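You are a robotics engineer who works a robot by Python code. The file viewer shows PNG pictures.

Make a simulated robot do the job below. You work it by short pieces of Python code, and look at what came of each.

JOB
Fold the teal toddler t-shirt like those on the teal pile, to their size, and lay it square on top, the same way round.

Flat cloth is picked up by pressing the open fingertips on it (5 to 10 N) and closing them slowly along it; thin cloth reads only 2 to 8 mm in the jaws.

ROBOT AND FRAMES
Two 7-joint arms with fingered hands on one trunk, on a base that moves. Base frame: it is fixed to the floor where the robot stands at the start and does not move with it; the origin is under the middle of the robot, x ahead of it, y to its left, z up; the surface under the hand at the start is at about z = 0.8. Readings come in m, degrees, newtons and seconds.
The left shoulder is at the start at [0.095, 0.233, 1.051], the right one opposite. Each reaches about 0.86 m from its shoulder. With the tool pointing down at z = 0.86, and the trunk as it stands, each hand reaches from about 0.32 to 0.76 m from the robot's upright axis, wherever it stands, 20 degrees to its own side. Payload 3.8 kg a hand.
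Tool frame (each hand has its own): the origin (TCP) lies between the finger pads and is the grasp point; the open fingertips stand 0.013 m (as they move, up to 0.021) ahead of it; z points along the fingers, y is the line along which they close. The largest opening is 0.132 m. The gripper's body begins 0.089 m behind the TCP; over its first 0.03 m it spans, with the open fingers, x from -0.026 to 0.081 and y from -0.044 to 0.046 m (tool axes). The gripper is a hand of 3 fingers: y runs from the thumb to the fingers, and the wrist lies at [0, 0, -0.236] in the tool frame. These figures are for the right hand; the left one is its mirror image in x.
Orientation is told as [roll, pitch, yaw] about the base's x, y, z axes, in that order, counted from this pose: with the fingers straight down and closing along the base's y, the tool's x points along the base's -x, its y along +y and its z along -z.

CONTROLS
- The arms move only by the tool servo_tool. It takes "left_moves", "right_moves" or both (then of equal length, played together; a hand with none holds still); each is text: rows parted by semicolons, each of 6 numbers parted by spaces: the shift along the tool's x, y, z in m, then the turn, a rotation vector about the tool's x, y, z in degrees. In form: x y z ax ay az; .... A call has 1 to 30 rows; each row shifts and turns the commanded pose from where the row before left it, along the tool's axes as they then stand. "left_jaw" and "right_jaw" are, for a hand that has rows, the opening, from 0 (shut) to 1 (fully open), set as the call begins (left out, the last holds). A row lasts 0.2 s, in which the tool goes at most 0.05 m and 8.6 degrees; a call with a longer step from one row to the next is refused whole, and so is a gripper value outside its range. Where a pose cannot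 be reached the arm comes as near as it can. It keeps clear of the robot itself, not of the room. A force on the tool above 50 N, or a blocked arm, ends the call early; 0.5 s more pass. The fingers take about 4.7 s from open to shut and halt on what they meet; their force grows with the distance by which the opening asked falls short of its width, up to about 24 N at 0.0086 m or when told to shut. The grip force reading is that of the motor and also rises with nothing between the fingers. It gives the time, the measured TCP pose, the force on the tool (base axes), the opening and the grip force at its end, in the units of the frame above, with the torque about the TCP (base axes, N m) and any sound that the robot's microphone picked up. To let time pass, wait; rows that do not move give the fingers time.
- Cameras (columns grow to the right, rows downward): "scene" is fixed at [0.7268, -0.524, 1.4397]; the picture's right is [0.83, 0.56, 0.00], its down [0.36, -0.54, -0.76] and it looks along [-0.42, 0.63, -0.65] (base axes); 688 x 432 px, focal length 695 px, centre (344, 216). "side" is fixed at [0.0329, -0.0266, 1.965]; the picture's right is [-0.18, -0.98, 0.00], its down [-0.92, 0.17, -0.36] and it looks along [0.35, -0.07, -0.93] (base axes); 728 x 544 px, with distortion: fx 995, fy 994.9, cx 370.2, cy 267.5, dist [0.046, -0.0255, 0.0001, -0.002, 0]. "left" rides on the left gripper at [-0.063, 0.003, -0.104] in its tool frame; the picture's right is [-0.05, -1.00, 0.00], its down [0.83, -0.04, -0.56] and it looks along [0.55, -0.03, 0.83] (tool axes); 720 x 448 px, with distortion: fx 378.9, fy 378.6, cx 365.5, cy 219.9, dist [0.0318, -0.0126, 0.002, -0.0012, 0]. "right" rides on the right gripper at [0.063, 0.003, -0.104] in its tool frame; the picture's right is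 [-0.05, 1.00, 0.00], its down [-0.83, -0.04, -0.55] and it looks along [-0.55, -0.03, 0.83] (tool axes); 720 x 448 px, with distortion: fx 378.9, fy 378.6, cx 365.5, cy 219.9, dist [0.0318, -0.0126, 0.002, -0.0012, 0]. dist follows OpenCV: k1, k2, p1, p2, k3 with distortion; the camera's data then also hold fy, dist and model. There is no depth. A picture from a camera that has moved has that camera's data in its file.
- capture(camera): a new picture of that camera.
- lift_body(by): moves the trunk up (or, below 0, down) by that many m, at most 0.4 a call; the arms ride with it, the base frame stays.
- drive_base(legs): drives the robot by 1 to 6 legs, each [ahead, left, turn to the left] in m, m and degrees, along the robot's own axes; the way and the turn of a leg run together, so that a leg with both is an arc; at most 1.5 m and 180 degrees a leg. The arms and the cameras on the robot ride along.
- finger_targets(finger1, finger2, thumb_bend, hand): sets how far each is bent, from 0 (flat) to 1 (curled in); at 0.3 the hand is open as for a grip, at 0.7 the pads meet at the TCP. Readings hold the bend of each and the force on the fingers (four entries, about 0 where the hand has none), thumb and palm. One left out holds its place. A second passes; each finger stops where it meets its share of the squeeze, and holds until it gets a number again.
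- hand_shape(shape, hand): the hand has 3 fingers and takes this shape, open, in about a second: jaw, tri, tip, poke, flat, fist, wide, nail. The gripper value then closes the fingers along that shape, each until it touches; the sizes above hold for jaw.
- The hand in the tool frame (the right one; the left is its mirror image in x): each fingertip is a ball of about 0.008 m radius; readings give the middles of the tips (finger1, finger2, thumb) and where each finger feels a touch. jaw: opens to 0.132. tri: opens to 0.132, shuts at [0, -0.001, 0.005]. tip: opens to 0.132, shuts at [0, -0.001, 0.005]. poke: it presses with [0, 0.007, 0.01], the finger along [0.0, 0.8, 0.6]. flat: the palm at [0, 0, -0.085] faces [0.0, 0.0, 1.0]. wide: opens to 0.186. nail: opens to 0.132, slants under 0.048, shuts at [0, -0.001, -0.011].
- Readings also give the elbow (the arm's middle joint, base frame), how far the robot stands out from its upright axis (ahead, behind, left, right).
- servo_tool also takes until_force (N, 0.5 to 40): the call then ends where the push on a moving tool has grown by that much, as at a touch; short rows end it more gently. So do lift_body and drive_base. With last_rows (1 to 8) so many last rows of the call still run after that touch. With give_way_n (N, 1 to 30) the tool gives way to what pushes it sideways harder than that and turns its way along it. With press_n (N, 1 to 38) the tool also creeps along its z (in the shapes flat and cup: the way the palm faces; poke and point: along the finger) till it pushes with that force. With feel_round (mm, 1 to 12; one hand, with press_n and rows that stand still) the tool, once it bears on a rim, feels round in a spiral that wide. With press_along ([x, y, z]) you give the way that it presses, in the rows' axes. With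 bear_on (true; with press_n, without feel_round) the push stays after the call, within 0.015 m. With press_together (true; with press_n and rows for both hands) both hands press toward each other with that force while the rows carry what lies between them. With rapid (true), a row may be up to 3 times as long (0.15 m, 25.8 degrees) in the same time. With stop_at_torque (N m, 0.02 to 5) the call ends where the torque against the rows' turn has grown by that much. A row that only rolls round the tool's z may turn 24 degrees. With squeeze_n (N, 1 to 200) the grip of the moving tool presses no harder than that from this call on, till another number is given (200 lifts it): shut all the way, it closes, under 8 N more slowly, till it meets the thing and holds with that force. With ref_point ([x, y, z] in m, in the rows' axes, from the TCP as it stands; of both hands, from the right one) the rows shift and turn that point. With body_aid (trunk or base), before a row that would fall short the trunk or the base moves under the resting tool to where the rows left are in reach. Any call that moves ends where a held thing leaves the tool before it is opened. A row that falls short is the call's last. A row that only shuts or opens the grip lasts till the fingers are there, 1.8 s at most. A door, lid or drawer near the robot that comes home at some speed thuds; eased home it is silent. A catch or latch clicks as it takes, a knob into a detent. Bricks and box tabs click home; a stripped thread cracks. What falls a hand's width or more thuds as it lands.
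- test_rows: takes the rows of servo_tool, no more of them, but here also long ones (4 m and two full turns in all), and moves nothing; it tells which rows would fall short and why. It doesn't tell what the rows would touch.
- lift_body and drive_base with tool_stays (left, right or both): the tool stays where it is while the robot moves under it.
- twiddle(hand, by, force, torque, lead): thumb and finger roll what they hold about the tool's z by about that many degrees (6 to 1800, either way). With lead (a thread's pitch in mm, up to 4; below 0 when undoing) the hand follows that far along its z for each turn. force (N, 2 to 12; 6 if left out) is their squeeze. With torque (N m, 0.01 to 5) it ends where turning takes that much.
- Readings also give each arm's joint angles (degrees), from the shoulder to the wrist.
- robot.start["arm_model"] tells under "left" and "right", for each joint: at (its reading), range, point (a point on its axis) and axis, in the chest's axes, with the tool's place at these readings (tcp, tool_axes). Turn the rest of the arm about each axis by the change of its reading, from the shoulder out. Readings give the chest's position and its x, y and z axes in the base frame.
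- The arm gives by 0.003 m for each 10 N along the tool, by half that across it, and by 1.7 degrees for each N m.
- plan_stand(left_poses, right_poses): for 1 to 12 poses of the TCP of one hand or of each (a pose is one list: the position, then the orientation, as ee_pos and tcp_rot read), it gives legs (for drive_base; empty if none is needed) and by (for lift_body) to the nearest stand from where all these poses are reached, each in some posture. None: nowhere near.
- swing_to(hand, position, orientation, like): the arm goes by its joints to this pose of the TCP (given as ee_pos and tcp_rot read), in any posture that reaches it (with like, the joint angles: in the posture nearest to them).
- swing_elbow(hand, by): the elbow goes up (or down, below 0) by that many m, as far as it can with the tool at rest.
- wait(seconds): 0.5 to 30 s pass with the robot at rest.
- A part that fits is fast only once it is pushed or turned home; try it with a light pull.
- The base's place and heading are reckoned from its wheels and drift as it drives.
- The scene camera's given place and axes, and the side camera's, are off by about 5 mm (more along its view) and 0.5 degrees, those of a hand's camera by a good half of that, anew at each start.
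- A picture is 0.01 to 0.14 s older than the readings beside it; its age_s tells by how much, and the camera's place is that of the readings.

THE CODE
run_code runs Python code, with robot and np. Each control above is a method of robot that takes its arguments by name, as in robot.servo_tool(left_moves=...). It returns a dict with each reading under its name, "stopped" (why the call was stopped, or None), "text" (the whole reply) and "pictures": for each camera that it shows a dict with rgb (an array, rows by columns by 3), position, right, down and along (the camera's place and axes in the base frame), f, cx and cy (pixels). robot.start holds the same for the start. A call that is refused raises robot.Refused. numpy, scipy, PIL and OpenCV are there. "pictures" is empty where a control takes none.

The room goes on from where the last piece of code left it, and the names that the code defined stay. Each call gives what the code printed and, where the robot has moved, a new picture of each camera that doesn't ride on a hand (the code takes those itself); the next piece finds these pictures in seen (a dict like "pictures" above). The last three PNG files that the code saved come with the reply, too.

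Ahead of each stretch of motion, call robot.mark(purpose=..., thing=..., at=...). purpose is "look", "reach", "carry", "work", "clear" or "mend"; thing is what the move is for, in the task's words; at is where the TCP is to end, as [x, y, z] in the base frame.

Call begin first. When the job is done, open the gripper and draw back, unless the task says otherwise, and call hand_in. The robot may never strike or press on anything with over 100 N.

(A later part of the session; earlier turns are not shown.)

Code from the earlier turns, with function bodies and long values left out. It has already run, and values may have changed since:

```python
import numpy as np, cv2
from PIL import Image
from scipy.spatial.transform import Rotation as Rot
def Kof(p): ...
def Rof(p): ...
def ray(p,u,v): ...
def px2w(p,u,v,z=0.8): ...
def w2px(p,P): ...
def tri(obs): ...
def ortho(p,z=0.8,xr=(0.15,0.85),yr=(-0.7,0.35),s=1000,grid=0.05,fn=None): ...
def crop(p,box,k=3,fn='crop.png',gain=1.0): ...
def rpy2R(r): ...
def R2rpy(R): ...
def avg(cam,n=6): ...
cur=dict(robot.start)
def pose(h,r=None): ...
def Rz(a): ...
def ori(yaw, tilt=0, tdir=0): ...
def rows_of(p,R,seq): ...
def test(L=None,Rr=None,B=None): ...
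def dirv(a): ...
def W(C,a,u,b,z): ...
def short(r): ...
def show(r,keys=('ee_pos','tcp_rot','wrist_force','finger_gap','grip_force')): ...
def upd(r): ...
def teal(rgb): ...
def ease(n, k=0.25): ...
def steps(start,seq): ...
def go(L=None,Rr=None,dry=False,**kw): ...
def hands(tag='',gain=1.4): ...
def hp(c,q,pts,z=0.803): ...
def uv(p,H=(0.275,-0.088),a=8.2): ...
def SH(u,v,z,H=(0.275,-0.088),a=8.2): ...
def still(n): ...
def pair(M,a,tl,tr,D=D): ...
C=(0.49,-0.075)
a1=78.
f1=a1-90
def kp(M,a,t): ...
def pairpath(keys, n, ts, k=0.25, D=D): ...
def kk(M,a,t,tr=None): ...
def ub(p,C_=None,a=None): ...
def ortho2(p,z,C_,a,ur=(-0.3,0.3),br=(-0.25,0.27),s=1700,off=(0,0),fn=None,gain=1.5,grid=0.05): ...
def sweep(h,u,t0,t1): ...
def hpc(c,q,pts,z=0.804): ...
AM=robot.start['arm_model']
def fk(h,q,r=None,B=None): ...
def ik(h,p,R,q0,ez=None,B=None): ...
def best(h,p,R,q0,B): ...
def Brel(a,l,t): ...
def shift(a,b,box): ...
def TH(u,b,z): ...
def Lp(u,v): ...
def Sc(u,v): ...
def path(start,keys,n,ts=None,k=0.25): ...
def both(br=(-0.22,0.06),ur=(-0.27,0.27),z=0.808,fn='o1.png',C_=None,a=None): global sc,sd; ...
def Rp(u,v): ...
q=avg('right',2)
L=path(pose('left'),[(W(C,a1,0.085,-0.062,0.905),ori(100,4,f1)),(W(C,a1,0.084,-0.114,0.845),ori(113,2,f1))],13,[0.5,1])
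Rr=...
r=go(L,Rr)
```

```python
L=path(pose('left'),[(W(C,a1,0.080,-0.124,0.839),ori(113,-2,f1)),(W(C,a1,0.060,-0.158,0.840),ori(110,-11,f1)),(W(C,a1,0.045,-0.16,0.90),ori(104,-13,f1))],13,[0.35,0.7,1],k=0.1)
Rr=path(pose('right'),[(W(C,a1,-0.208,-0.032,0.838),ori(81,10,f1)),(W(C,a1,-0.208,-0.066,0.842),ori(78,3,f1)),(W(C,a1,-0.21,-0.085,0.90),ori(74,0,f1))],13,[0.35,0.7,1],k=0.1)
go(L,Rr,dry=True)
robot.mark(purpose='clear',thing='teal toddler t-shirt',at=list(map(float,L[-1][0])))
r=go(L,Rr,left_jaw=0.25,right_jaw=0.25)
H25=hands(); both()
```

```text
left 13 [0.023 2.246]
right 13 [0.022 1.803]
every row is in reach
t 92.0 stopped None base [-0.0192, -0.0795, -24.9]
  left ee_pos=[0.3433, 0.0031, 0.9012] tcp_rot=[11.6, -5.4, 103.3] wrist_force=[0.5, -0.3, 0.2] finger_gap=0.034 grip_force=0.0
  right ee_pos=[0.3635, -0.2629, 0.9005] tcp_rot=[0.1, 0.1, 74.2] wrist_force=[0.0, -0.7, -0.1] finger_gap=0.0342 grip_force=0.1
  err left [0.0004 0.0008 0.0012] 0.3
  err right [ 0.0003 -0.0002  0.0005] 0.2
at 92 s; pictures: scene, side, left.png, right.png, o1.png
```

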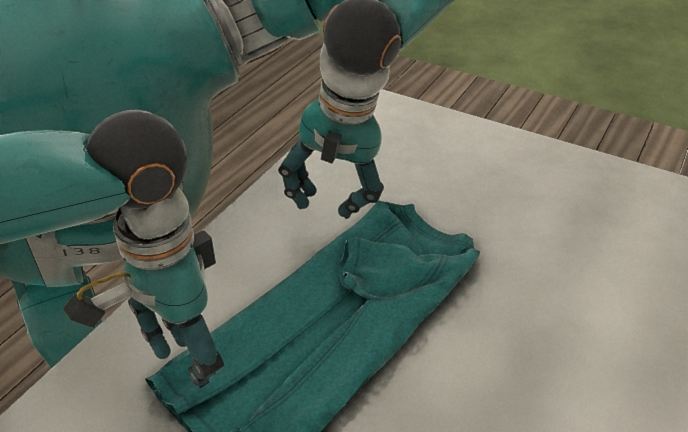

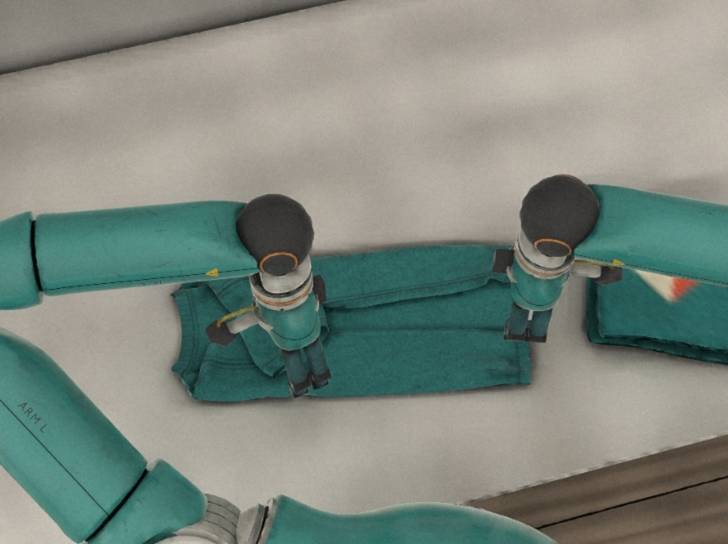

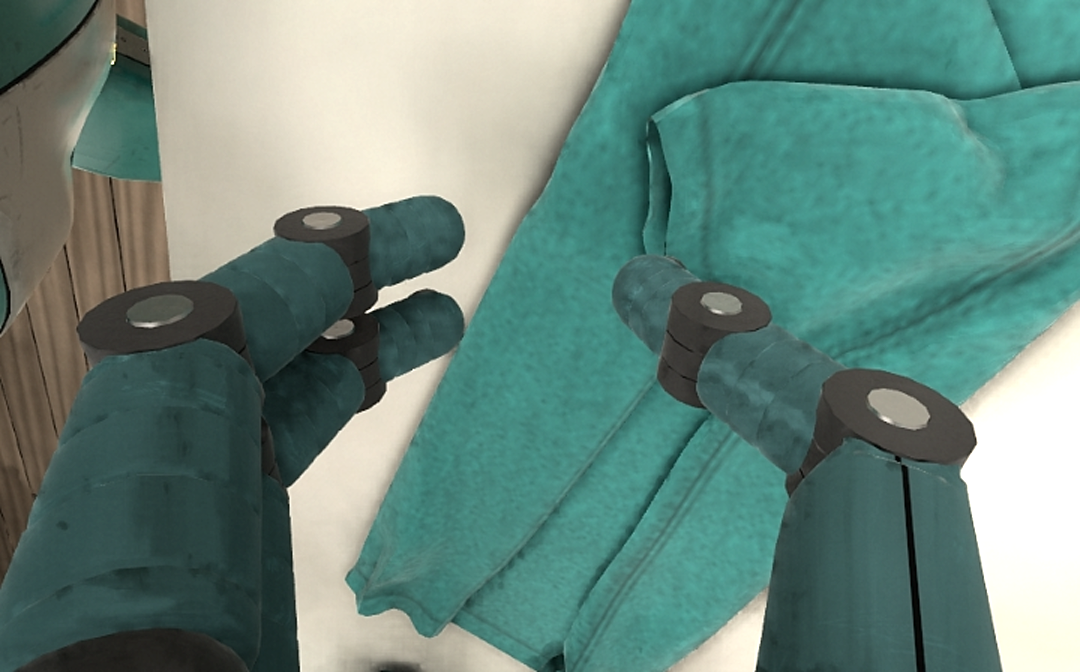

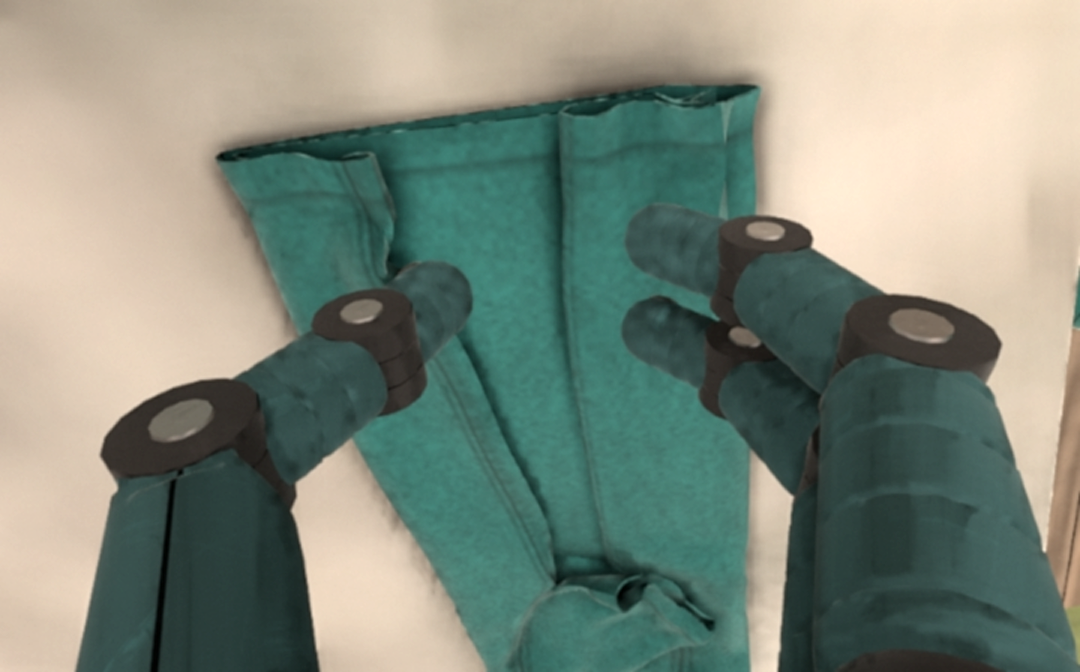

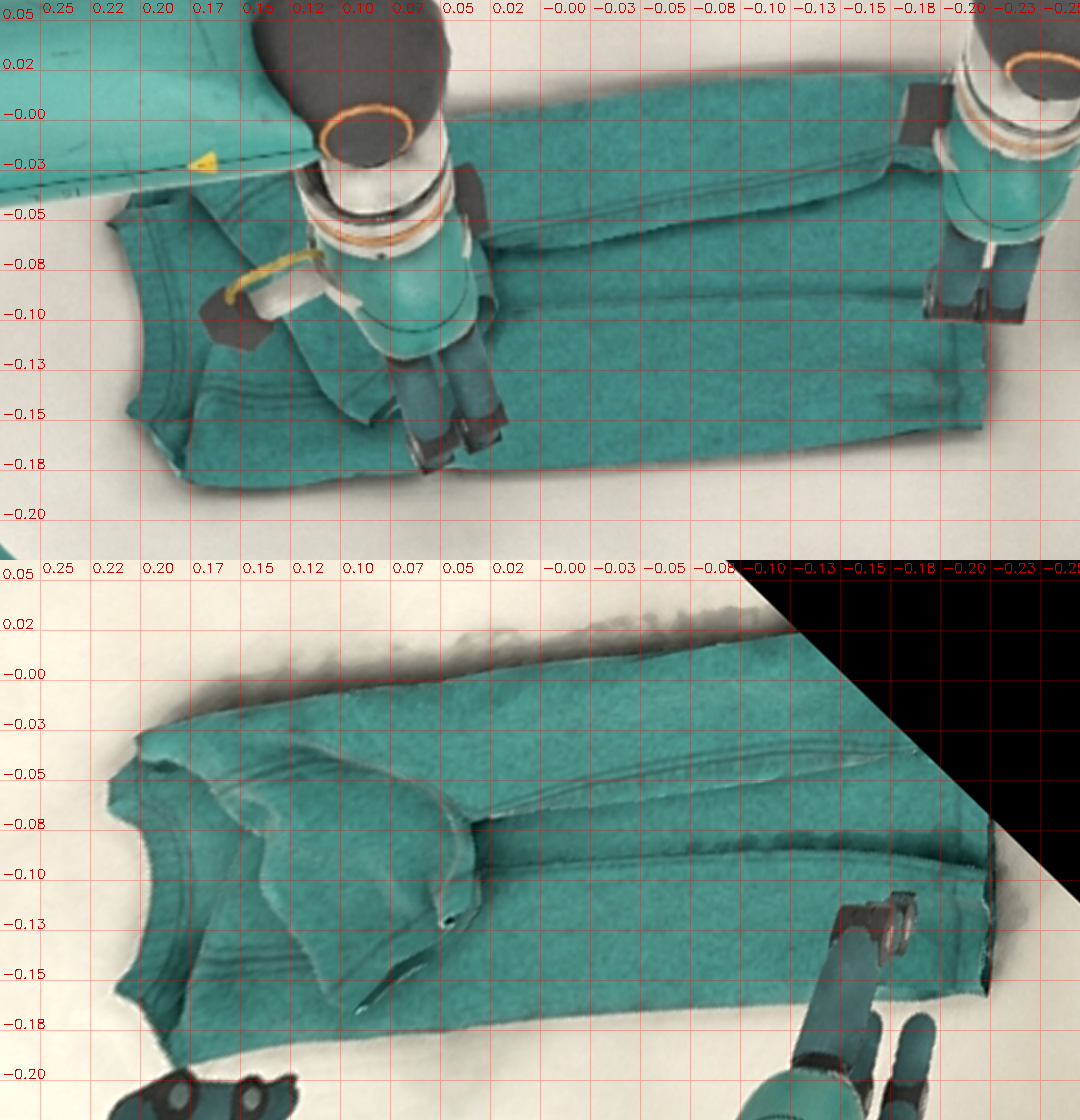

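```python
C2=(0.407,-0.0625); a2=82.7; f2=a2-90
both(br=(-0.13,0.13),C_=C2,a=a2)
qn={'left':np.array([125,30,-85,90,-75,80,-30.]),'right':np.array([135,40,-90,110,-75,75,140.])}
def best2(h,p,R,B,ezs=(1.05,1.1,1.15,1.2,1.25)):
    rg=np.array(AM[h]['range']); out=[]; q=qn[h]
    for ez in ezs:
        q,e=ik(h,p,R,qn[h],ez,B); m=np.minimum(q-rg[:,0],rg[:,1]-q)
        if e<0.05: out.append((round(float(m.min()),0),int(m.argmin())+1,ez))
    return max(out) if out else (-99,0,0)
import time; t0=time.time()
for B in [(-0.06,0.01,-25),(-0.09,0.02,-25),(-0.10,0.0,-15),(-0.08,0.08,-32),(-0.12,-0.03,-10),(-0.11,0.05,-22)]:
    print(B,[[best2(h,W(C2,a2,u,b,z),ori(f2,7,f2+td),B) for u,z in ((-0.2,0.815),(0,1.0),(0.19,0.84))] for h,b,td in (('left',0.063,180),('right',-0.063,0))])
print(time.time()-t0)
```

```text
(-0.06, 0.01, -25) [[(35.0, 6, 1.1), (19.0, 6, 1.2), (33.0, 1, 1.15)], [(14.0, 7, 1.2), (7.0, 7, 1.25), (3.0, 7, 1.15)]]
(-0.09, 0.02, -25) [[(35.0, 6, 1.1), (18.0, 6, 1.2), (35.0, 1, 1.15)], [(20.0, 7, 1.2), (13.0, 7, 1.25), (11.0, 7, 1.15)]]
(-0.1, 0.0, -15) [[(-99, 0, 0), (17.0, 6, 1.2), (37.0, 1, 1.15)], [(12.0, 7, 1.2), (6.0, 7, 1.25), (4.0, 1, 1.2)]]
(-0.08, 0.08, -32) [[(22.0, 6, 1.05), (19.0, 6, 1.2), (33.0, 1, 1.15)], [(31.0, 7, 1.15), (16.0, 7, 1.2), (10.0, 7, 1.15)]]
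(-0.12, -0.03, -10) [[(-99, 0, 0), (17.0, 6, 1.2), (36.0, 3, 1.15)], [(8.0, 3, 1.25), (5.0, 7, 1.25), (7.0, 7, 1.15)]]
(-0.11, 0.05, -22) [[(-99, 0, 0), (17.0, 6, 1.2), (36.0, 1, 1.15)], [(24.0, 7, 1.15), (14.0, 1, 1.25), (9.0, 7, 1.15)]]
12.837369918823242
at 92 s; pictures: o1.png
```

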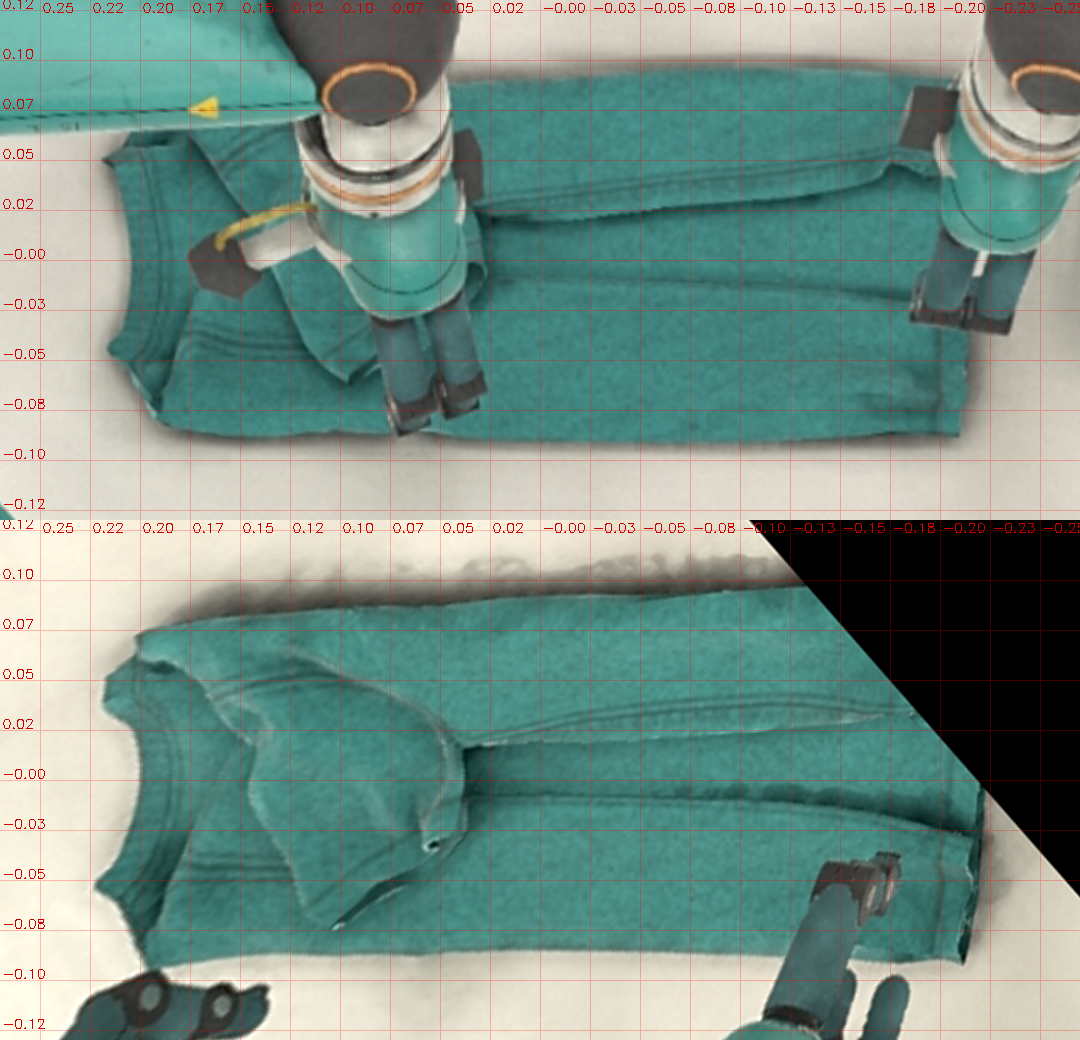

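```python
robot.mark(purpose='reach',thing='teal toddler t-shirt',at=list(map(float,W(C2,a2,-0.2,0.063,0.82))))
r=upd(robot.drive_base(legs=[[-0.10,0.074,-1]],tool_stays='both')); show(r); print(r['left_joint angles'],r['right_joint angles'])
q0=np.array(cur['left_joint angles'])
for tp,yw in (((0.47,-0.12,0.93),15),((0.46,-0.08,0.93),30),((0.43,-0.03,0.93),50)):
  for ez in (1.12,1.18):
    q1,e=ik('left',np.array(tp),ori(yw),qn['left'],ez)
    print(tp,ez,np.round(q1),round(e,3))
    print([np.round(fk('left',q0+(q1-q0)*s)[0],2).tolist() for s in np.linspace(0,1,7)])
```

```text
t 95.3 stopped None base [-0.0757, 0.0354, -26.4]
  left ee_pos=[0.3428, 0.0035, 0.9008] tcp_rot=[11.8, -5.6, 103.1] wrist_force=[0.3, -0.5, 0.3] finger_gap=0.034 grip_force=0.1
  right ee_pos=[0.3621, -0.2624, 0.8998] tcp_rot=[0.4, 0.2, 73.9] wrist_force=[-0.4, -0.5, -0.7] finger_gap=0.0342 grip_force=0.0
[-35.9, 144.0, 77.1, 110.7, -53.7, 81.4, 101.5] [129.9, 53.4, -84.2, 93.8, -74.0, 88.1, 58.0]
(0.47, -0.12, 0.93) 1.12 [125.  53. -73.  86. -79.  98.  12.] 0.0
[[0.34, 0.0, 0.9], [0.45, 0.1, 0.96], [0.51, 0.18, 0.97], [0.53, 0.18, 0.93], [0.53, 0.09, 0.89], [0.5, -0.03, 0.89], [0.47, -0.12, 0.93]]
(0.47, -0.12, 0.93) 1.18 [139.  55. -96.  86. -66.  85.   8.] 0.0
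[[0.34, 0.0, 0.9], [0.45, 0.1, 0.96], [0.5, 0.17, 0.96], [0.52, 0.15, 0.92], [0.51, 0.05, 0.89], [0.48, -0.06, 0.89], [0.47, -0.12, 0.93]]
(0.46, -0.08, 0.93) 1.12 [123.  61. -72.  95. -77.  98.  29.] 0.0
[[0.34, 0.0, 0.9], [0.44, 0.09, 0.96], [0.49, 0.17, 0.97], [0.51, 0.18, 0.94], [0.51, 0.1, 0.9], [0.49, 0.0, 0.9], [0.46, -0.08, 0.93]]
(0.46, -0.08, 0.93) 1.18 [139.  62. -95.  95. -67.  85.  25.] 0.0
[[0.34, 0.0, 0.9], [0.44, 0.09, 0.95], [0.49, 0.16, 0.96], [0.51, 0.15, 0.93], [0.5, 0.07, 0.9], [0.47, -0.03, 0.9], [0.46, -0.08, 0.93]]
(0.43, -0.03, 0.93) 1.12 [121.  70. -69. 108. -75.  97.  54.] 0.0
[[0.34, 0.0, 0.9], [0.43, 0.09, 0.95], [0.47, 0.16, 0.97], [0.48, 0.17, 0.94], [0.48, 0.12, 0.92], [0.46, 0.04, 0.91], [0.43, -0.03, 0.93]]
(0.43, -0.03, 0.93) 1.18 [139.  72. -93. 109. -68.  85.  50.] 0.0
[[0.34, 0.0, 0.9], [0.43, 0.09, 0.95], [0.47, 0.15, 0.96], [0.48, 0.15, 0.94], [0.47, 0.09, 0.91], [0.44, 0.01, 0.91], [0.43, -0.03, 0.93]]
at 95 s; pictures: scene, side
```

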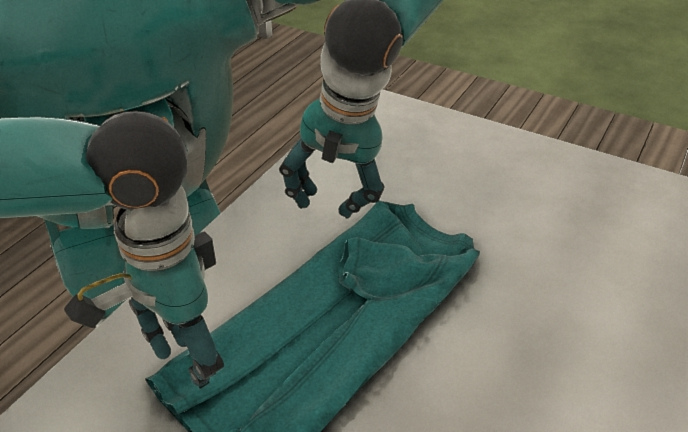

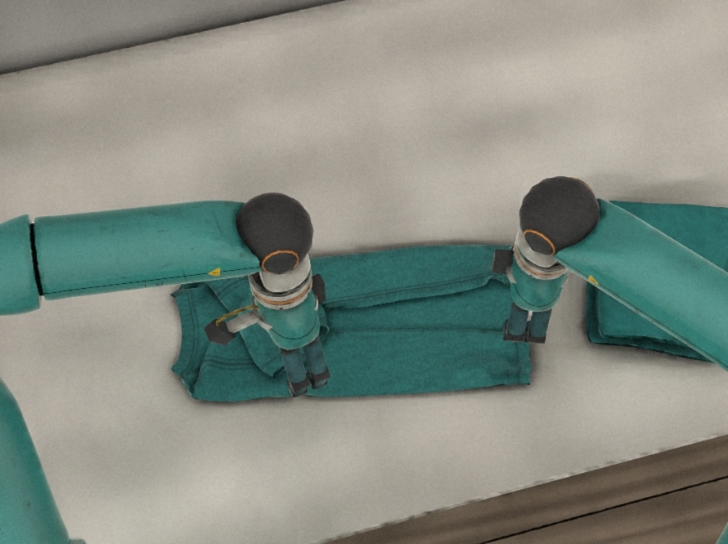

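```python
robot.mark(purpose='reach',thing='teal toddler t-shirt',at=[0.43,-0.035,0.94])
try:
    r=upd(robot.swing_to(hand='left',position=[0.43,-0.035,0.94],orientation=[0,0,45],like=[135,70,-88,107,-70,88,45])); show(r); print(r['left_joint angles'])
except robot.Refused as e: print('refused',e)
both(br=(-0.13,0.13),C_=C2,a=a2)
```

```text
t 101.8 stopped None base [-0.0758, 0.0355, -26.4]
  left ee_pos=[0.4301, -0.0351, 0.9401] tcp_rot=[0.0, 0.0, 45.0] wrist_force=[0.3, -0.2, -0.2] finger_gap=0.034 grip_force=0.0
  right ee_pos=[0.3619, -0.2622, 0.8999] tcp_rot=[0.4, 0.2, 73.9] wrist_force=[-0.1, -0.5, -0.2] finger_gap=0.0342 grip_force=0.1
[133.8, 70.5, -84.4, 107.1, -69.4, 90.4, 46.4]
at 102 s; pictures: scene, side, o1.png
```

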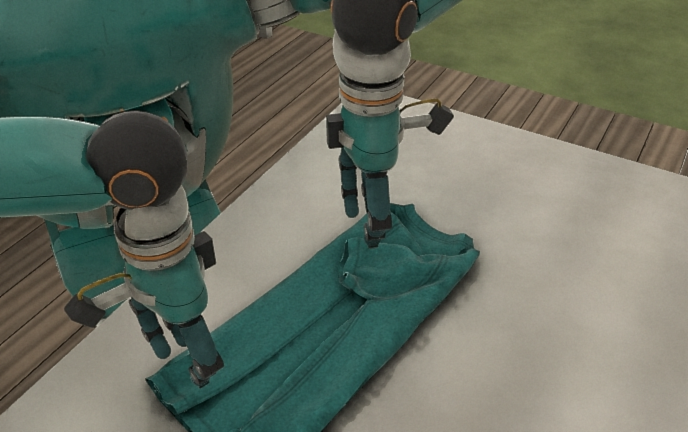

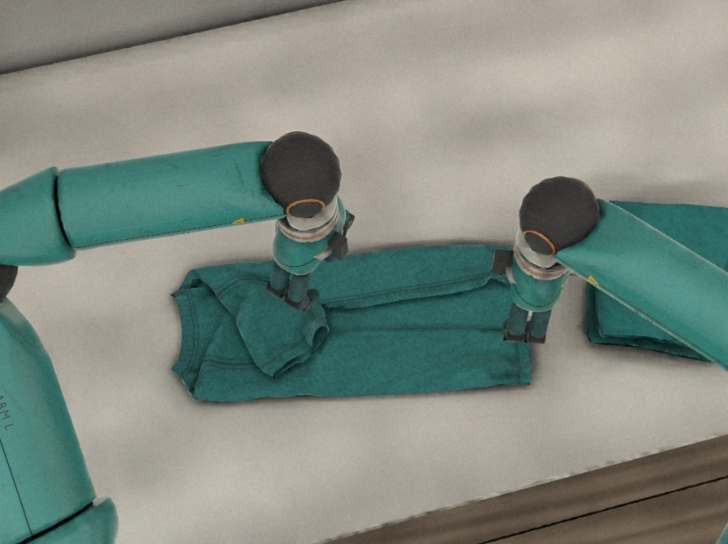

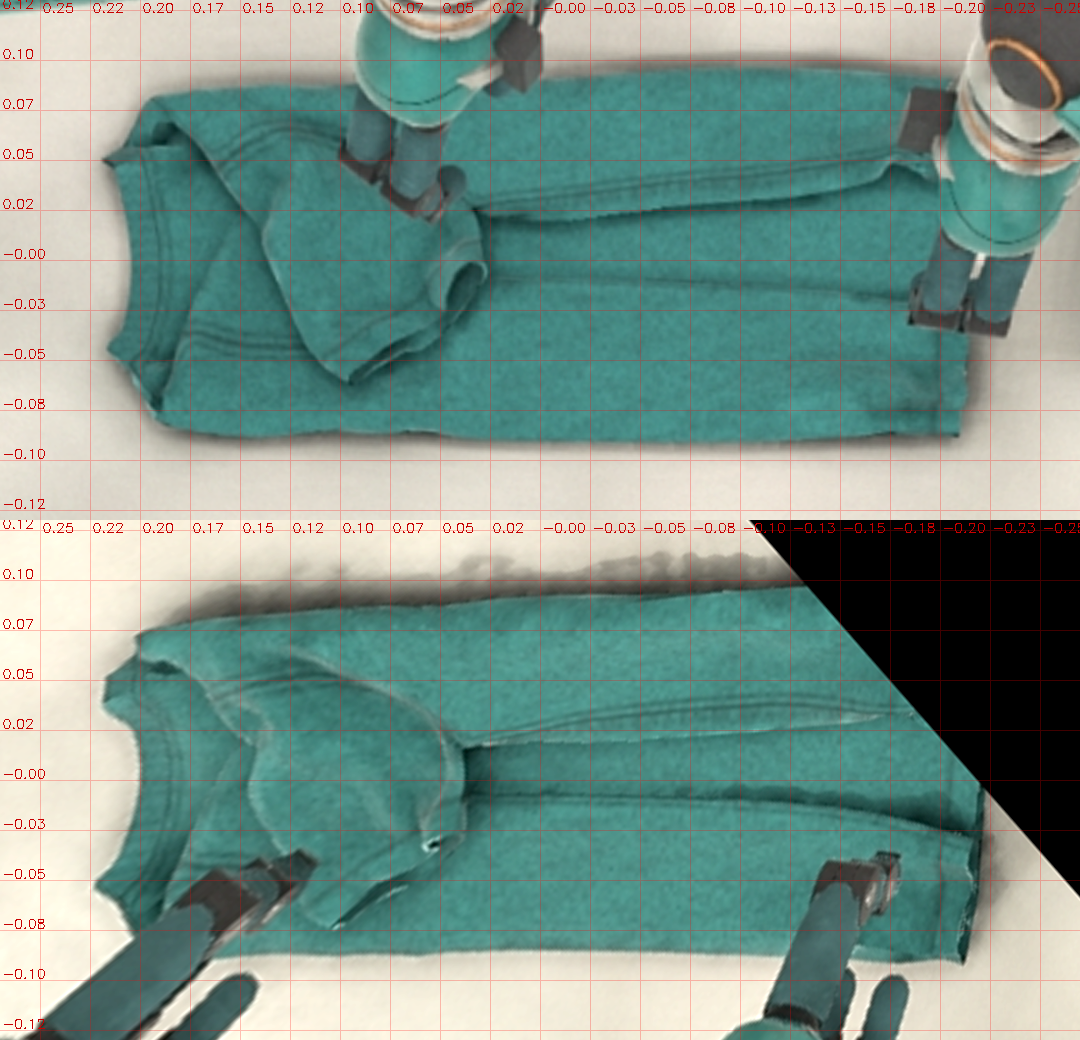

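```python
def oL(t,fw=0,y=0):  # left (far) hand: leans t outward, fingers point fw degrees toward the collar
    return Rot.from_rotvec(dirv(f2)*np.radians(fw)).as_matrix()@ori(f2+y,t,f2+180)
def oR(t,fw=0,y=0):
    return Rot.from_rotvec(dirv(f2)*np.radians(fw)).as_matrix()@ori(f2+y,t,f2)
print(oL(0,20)[:,2],dirv(a2))
for t in (0,3,6):
  for fe in (0,-10,-20):
    Ls=[(W(C2,a2,-0.207,0.064,0.87),oL(t)),(W(C2,a2,-0.207,0.064,0.815),oL(t)),(W(C2,a2,-0.14,0.064,0.94),oL(8,10)),(W(C2,a2,0,0.064,0.99),oL(8,0)),(W(C2,a2,0.12,0.064,0.93),oL(8,fe/2)),(W(C2,a2,0.18,0.064,0.845),oL(8,fe))]
    Rs=[(W(C2,a2,-0.194,-0.064,0.87),oR(t)),(W(C2,a2,-0.194,-0.064,0.82),oR(t)),(W(C2,a2,-0.135,-0.064,0.94),oR(8,10)),(W(C2,a2,0,-0.064,0.99),oR(8,0)),(W(C2,a2,0.12,-0.064,0.93),oR(8,fe/2)),(W(C2,a2,0.18,-0.064,0.845),oR(8,fe))]
    print(t,fe,short(test(Ls,Rs)))
```

```text
[ 0.04345866  0.33924788 -0.93969262] [0.12706461 0.99189444 0.        ]
0 0 every row is in reach
0 -10 every row is in reach
0 -20 every row is in reach
3 0 every row is in reach
3 -10 every row is in reach
3 -20 every row is in reach
6 0 every row is in reach
6 -10 every row is in reach
6 -20 every row is in reach
at 102 s; pictures: scene, side
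```

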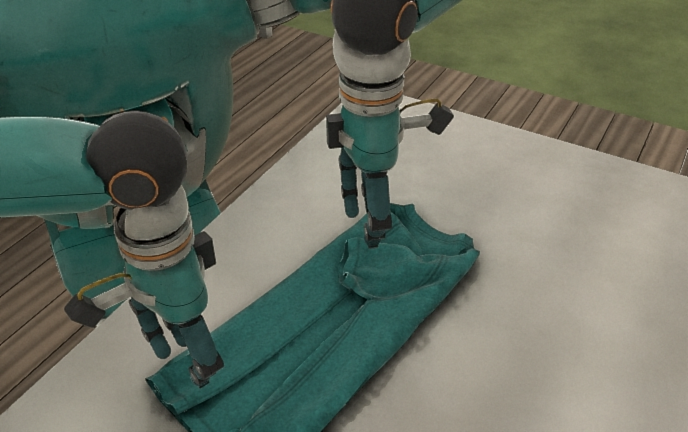

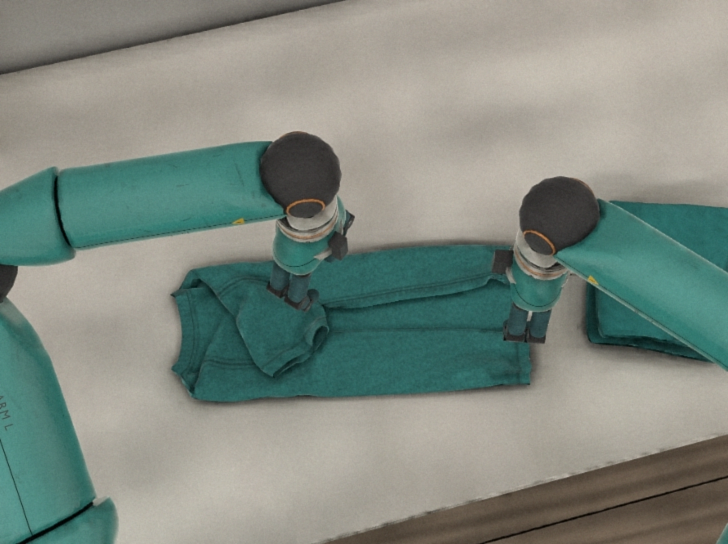

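```python
L=path(pose('left'),[(W(C2,a2,-0.11,0.062,0.92),ori(12,3,f2+180)),(W(C2,a2,-0.207,0.064,0.866),oL(3))],15,[0.55,1])
Rr=path(pose('right'),[(W(C2,a2,-0.196,-0.062,0.888),ori(20,3,f2)),(W(C2,a2,-0.194,-0.064,0.87),oR(3))],15,[0.62,1])
go(L,Rr,dry=True)
robot.mark(purpose='reach',thing='teal toddler t-shirt',at=list(map(float,W(C2,a2,-0.207,0.064,0.815))))
r=go(L,Rr,left_jaw=0.21,right_jaw=0.21); print(r['left_joint angles'],r['right_joint angles'])
H26=hands()
```

```text
left 15 [0.023 4.898]
right 15 [7.000e-03 7.082e+00]
every row is in reach
t 105.2 stopped None base [-0.0758, 0.0355, -26.4]
  left ee_pos=[0.4438, -0.2753, 0.8656] tcp_rot=[0.0, 3.0, -7.1] wrist_force=[0.0, -0.1, 0.3] finger_gap=0.0268 grip_force=0.1
  right ee_pos=[0.3194, -0.2465, 0.8696] tcp_rot=[-0.2, -2.9, -7.4] wrist_force=[-0.1, -0.4, -0.8] finger_gap=0.0268 grip_force=0.0
  err left [-0.0004  0.0007 -0.0004] 0.2
  err right [ 0.0005  0.0003 -0.0004] 0.2
[128.3, 22.0, -83.4, 46.8, -75.7, 91.2, -18.8] [132.8, 58.4, -91.4, 109.8, -76.5, 77.8, 148.8]
at 105 s; pictures: scene, side, left.png, right.png
```

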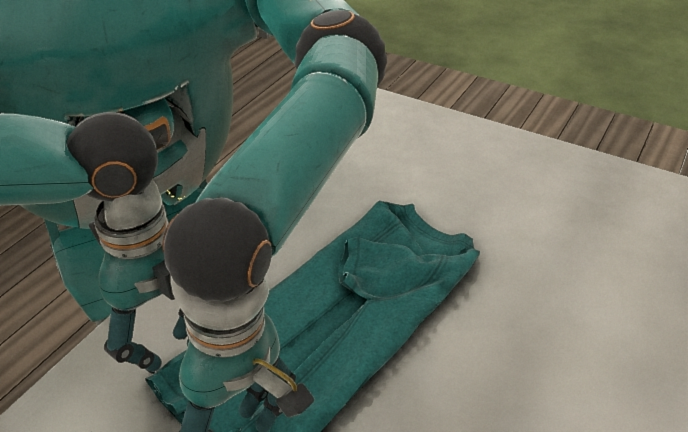

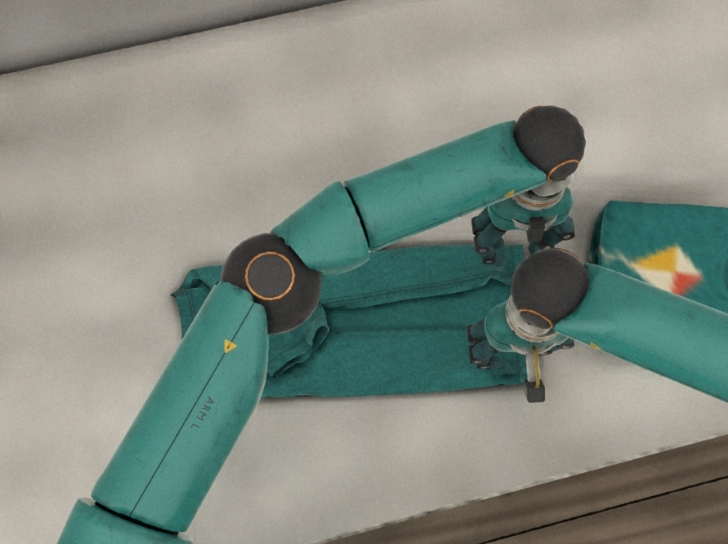

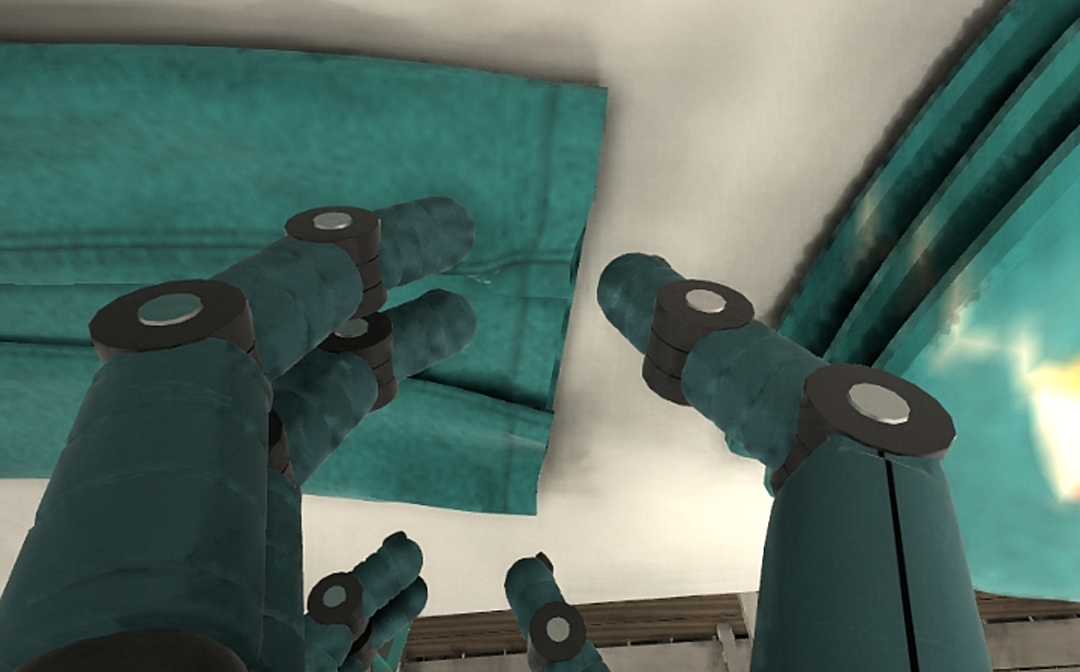

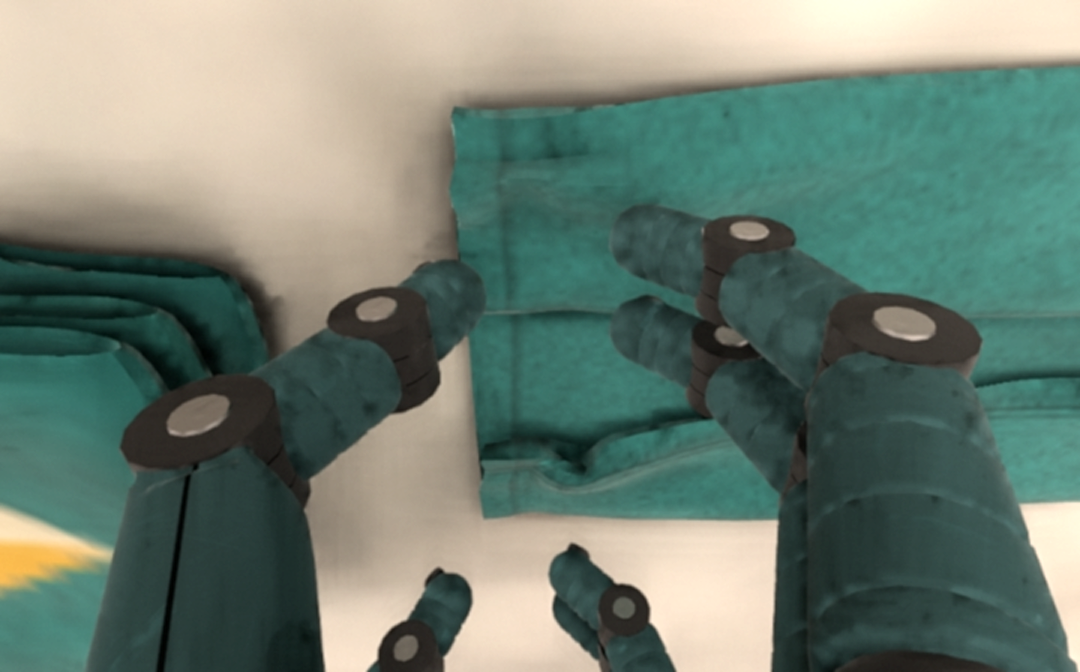

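```python
def ub2(p): return ub(p,C2,a2)
print('L',[ub2(px2w(H26['left'],*Lp(*p_),0.807)) for p_ in [(607,88),(597,175),(578,290),(536,515),(300,50),(20,44)]],ub2(pose('left')[0]))
print('R',[ub2(px2w(H26['right'],*Rp(*p_),0.813)) for p_ in [(453,108),(452,190),(470,315),(483,517),(800,80),(1060,66)]],ub2(pose('right')[0]))
X,e=tri([(H26['left'],*Lp(607,88)),(H26['right'],*Rp(483,517))]); print(ub2(X),X[2],e)
X,e=tri([(H26['left'],*Lp(536,515)),(H26['right'],*Rp(453,108))]); print(ub2(X),X[2],e)
```

```text
L [array([-0.2231,  0.0918]), array([-0.2233,  0.0675]), array([-0.2218,  0.0267]), array([-0.2146, -0.1003]), array([-0.1432,  0.0965]), array([-0.0731,  0.0936])] [-0.2064  0.0635]
R [array([-0.2175, -0.0892]), array([-0.2214, -0.0664]), array([-0.2223, -0.0218]), array([-0.2315,  0.0902]), array([-0.1266, -0.0912]), array([-0.0618, -0.0908])] [-0.1936 -0.0635]
[-0.2272  0.0923] 0.8110505260577011 [np.float64(0.0047), np.float64(0.0047)]
[-0.2156 -0.0896] 0.8145933556438858 [np.float64(0.0016), np.float64(0.0016)]
at 105 s; pictures: none, as the robot has not moved
```

```python
L=path(pose('left'),[(W(C2,a2,-0.1985,0.067,0.825),oL(2))],4); Rr=path(pose('right'),[(W(C2,a2,-0.1955,-0.064,0.828),oR(2))],4)
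r=go(L,Rr)
r=upd(robot.servo_tool(left_moves=still(7),right_moves=still(7),press_n=7)); show(r)
q={c:avg(c,2) for c in ('left','right')}
Image.fromarray(np.clip(np.vstack([q['left']['rgb'],q['right']['rgb']])*1.5,0,255).astype(np.uint8)).save('c1.png')
robot.mark(purpose='work',thing='teal toddler t-shirt',at=list(map(float,pose('left')[0])))
cl='; '.join(['0 0.0018 0 0 0 0']*5)+'; '+still(4)
r=upd(robot.servo_tool(left_moves=cl,right_moves=cl,press_n=7,left_jaw=0,right_jaw=0)); show(r)
print(r['left_fingertips'],r['right_fingertips'])
H27=hands()
```

```text
t 106.5 stopped None base [-0.0758, 0.0355, -26.4]
  left ee_pos=[0.448, -0.2681, 0.8252] tcp_rot=[-0.1, 2.3, -7.6] wrist_force=[0.0, -0.2, 0.1] finger_gap=0.0268 grip_force=0.1
  right ee_pos=[0.318, -0.2481, 0.828] tcp_rot=[0.0, -2.2, -7.4] wrist_force=[-0.2, 0.1, -0.5] finger_gap=0.0268 grip_force=0.1
  err left [-0.0002 -0.0002  0.0002] 0.4
  err right [-0.0007  0.0002  0.    ] 0.2
t 108.2 stopped None base [-0.0758, 0.0355, -26.4]
  left ee_pos=[0.4478, -0.2678, 0.816] tcp_rot=[0.1, 2.0, -7.5] wrist_force=[0.7, 0.4, 7.1] finger_gap=0.028 grip_force=0.1
  right ee_pos=[0.3188, -0.2477, 0.8209] tcp_rot=[0.0, -2.3, -7.3] wrist_force=[-1.6, -0.6, 7.1] finger_gap=0.0274 grip_force=0.1
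t 110.7 stopped None base [-0.0758, 0.0354, -26.4]
  left ee_pos=[0.4489, -0.2593, 0.8163] tcp_rot=[0.1, 1.9, -7.5] wrist_force=[-0.1, 0.3, 5.4] finger_gap=0.001 grip_force=24.0
  right ee_pos=[0.3197, -0.2384, 0.8206] tcp_rot=[0.1, -2.5, -7.3] wrist_force=[-0.3, 0.0, 5.5] finger_gap=0.002 grip_force=24.1
[[-0.0123, 0.0082, 0.0047], [0.0111, 0.0067, 0.0054], [0.0, -0.01, 0.0041]] [[0.0122, 0.007, 0.0041], [-0.0113, 0.0064, 0.0049], [0.0008, -0.0123, 0.0043]]
at 111 s; pictures: scene, side, c1.png, left.png, right.png
```

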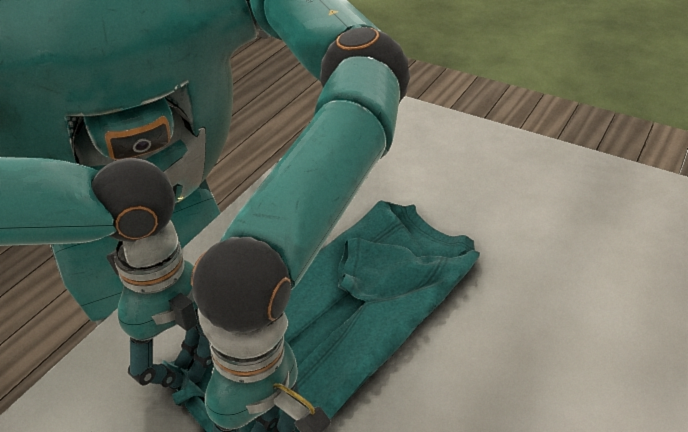

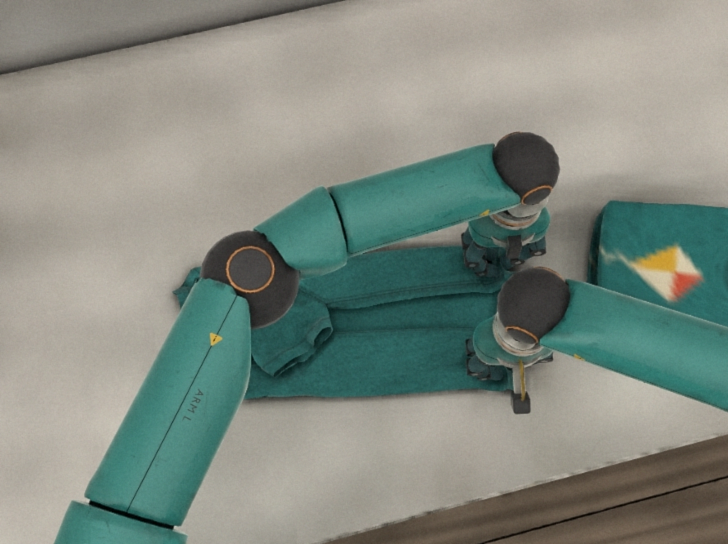

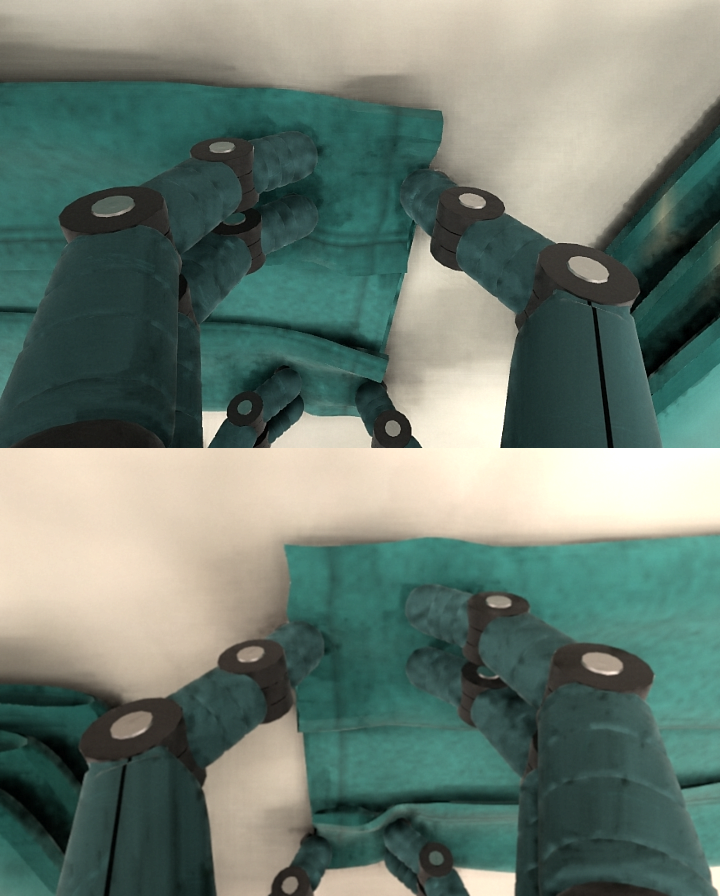

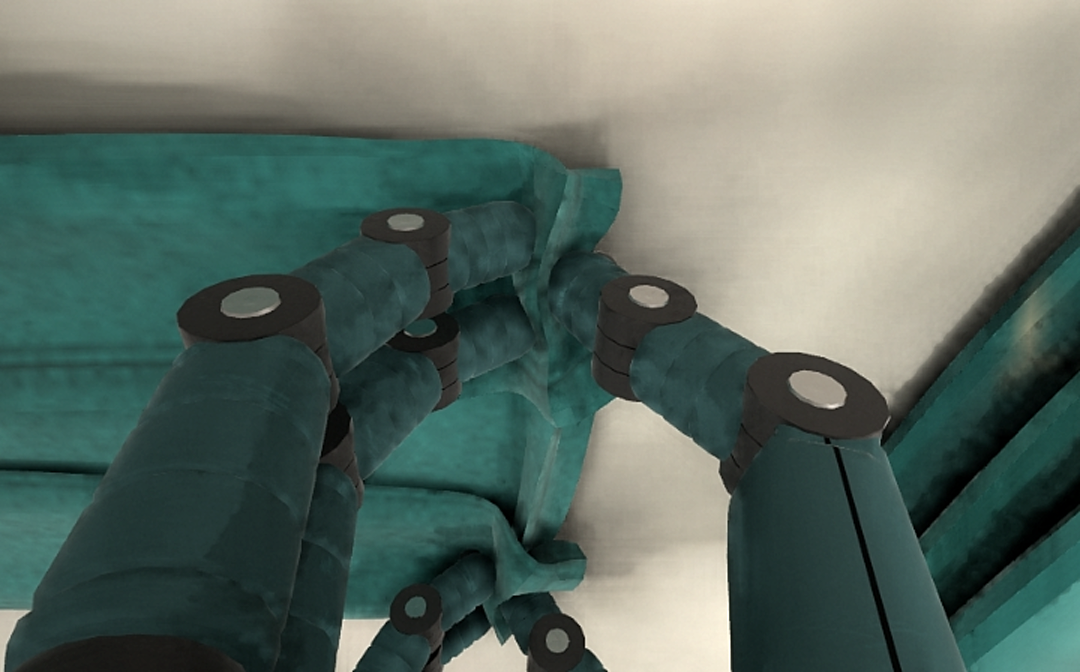

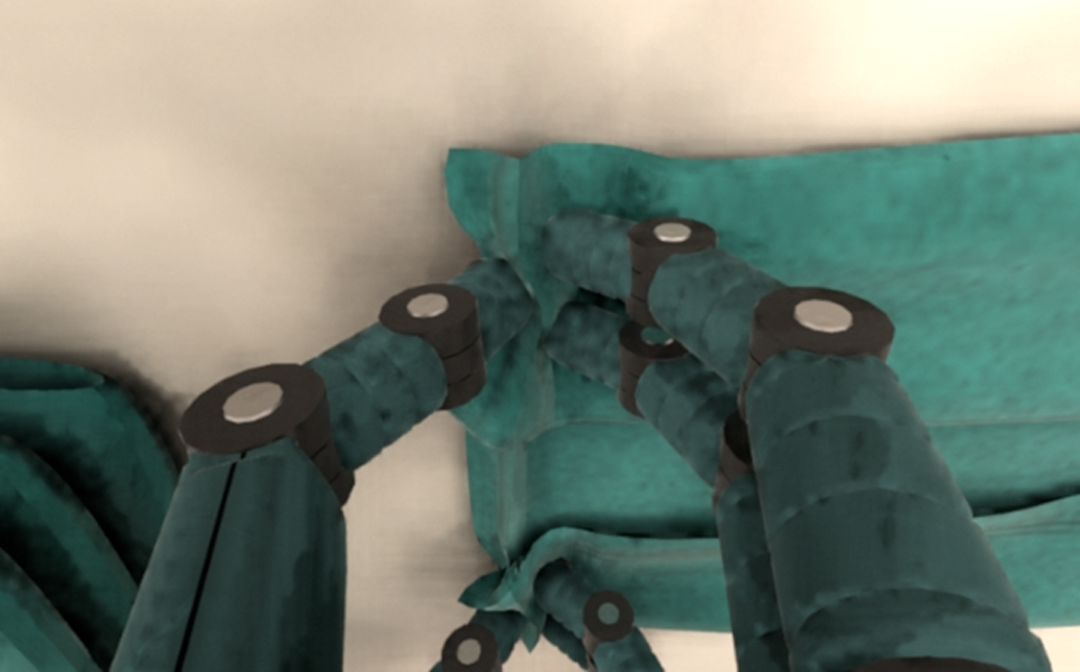

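```python
zL,zR=0.8162,0.8207
def two(keys,n,ts,bL=0.067,bR=-0.064,du=0.003,C_=C2,a=a2,k=0.25):
    L=path(pose('left'),[(W(C_,a,u,bL,zL+h),oL(t,fw)) for u,h,t,fw in keys],n,ts,k)
    Rr=path(pose('right'),[(W(C_,a,u+du,bR,zR+h),oR(t,fw)) for u,h,t,fw in keys],n,ts,k)
    return L,Rr
L,Rr=two([(-0.125,0.098,4,0),(-0.02,0.165,6,0),(0.088,0.118,6,-12),(0.148,0.042,6,-22)],27,[0.25,0.52,0.78,1],du=0.002)
go(L,Rr,dry=True)
robot.mark(purpose='work',thing='teal toddler t-shirt',at=list(map(float,L[-1][0])))
r=go(L[:13],Rr[:13])
H28=hands()
```

```text
left 27 [0.022 2.085]
right 27 [0.022 2.085]
every row is in reach
t 113.9 stopped None base [-0.0758, 0.0354, -26.4]
  left ee_pos=[0.4692, -0.109, 0.9758] tcp_rot=[0.1, 5.8, -7.3] wrist_force=[0.0, -0.3, 0.1] finger_gap=0.0006 grip_force=23.8
  right ee_pos=[0.3391, -0.0929, 0.9808] tcp_rot=[0.2, -5.0, -7.4] wrist_force=[0.2, -0.4, -0.7] finger_gap=0.0012 grip_force=23.9
  err left [ 0.0006  0.0002 -0.0026] 0.2
  err right [ 0.0002 -0.0023 -0.0021] 0.7
at 114 s; pictures: scene, side, left.png, right.png
```

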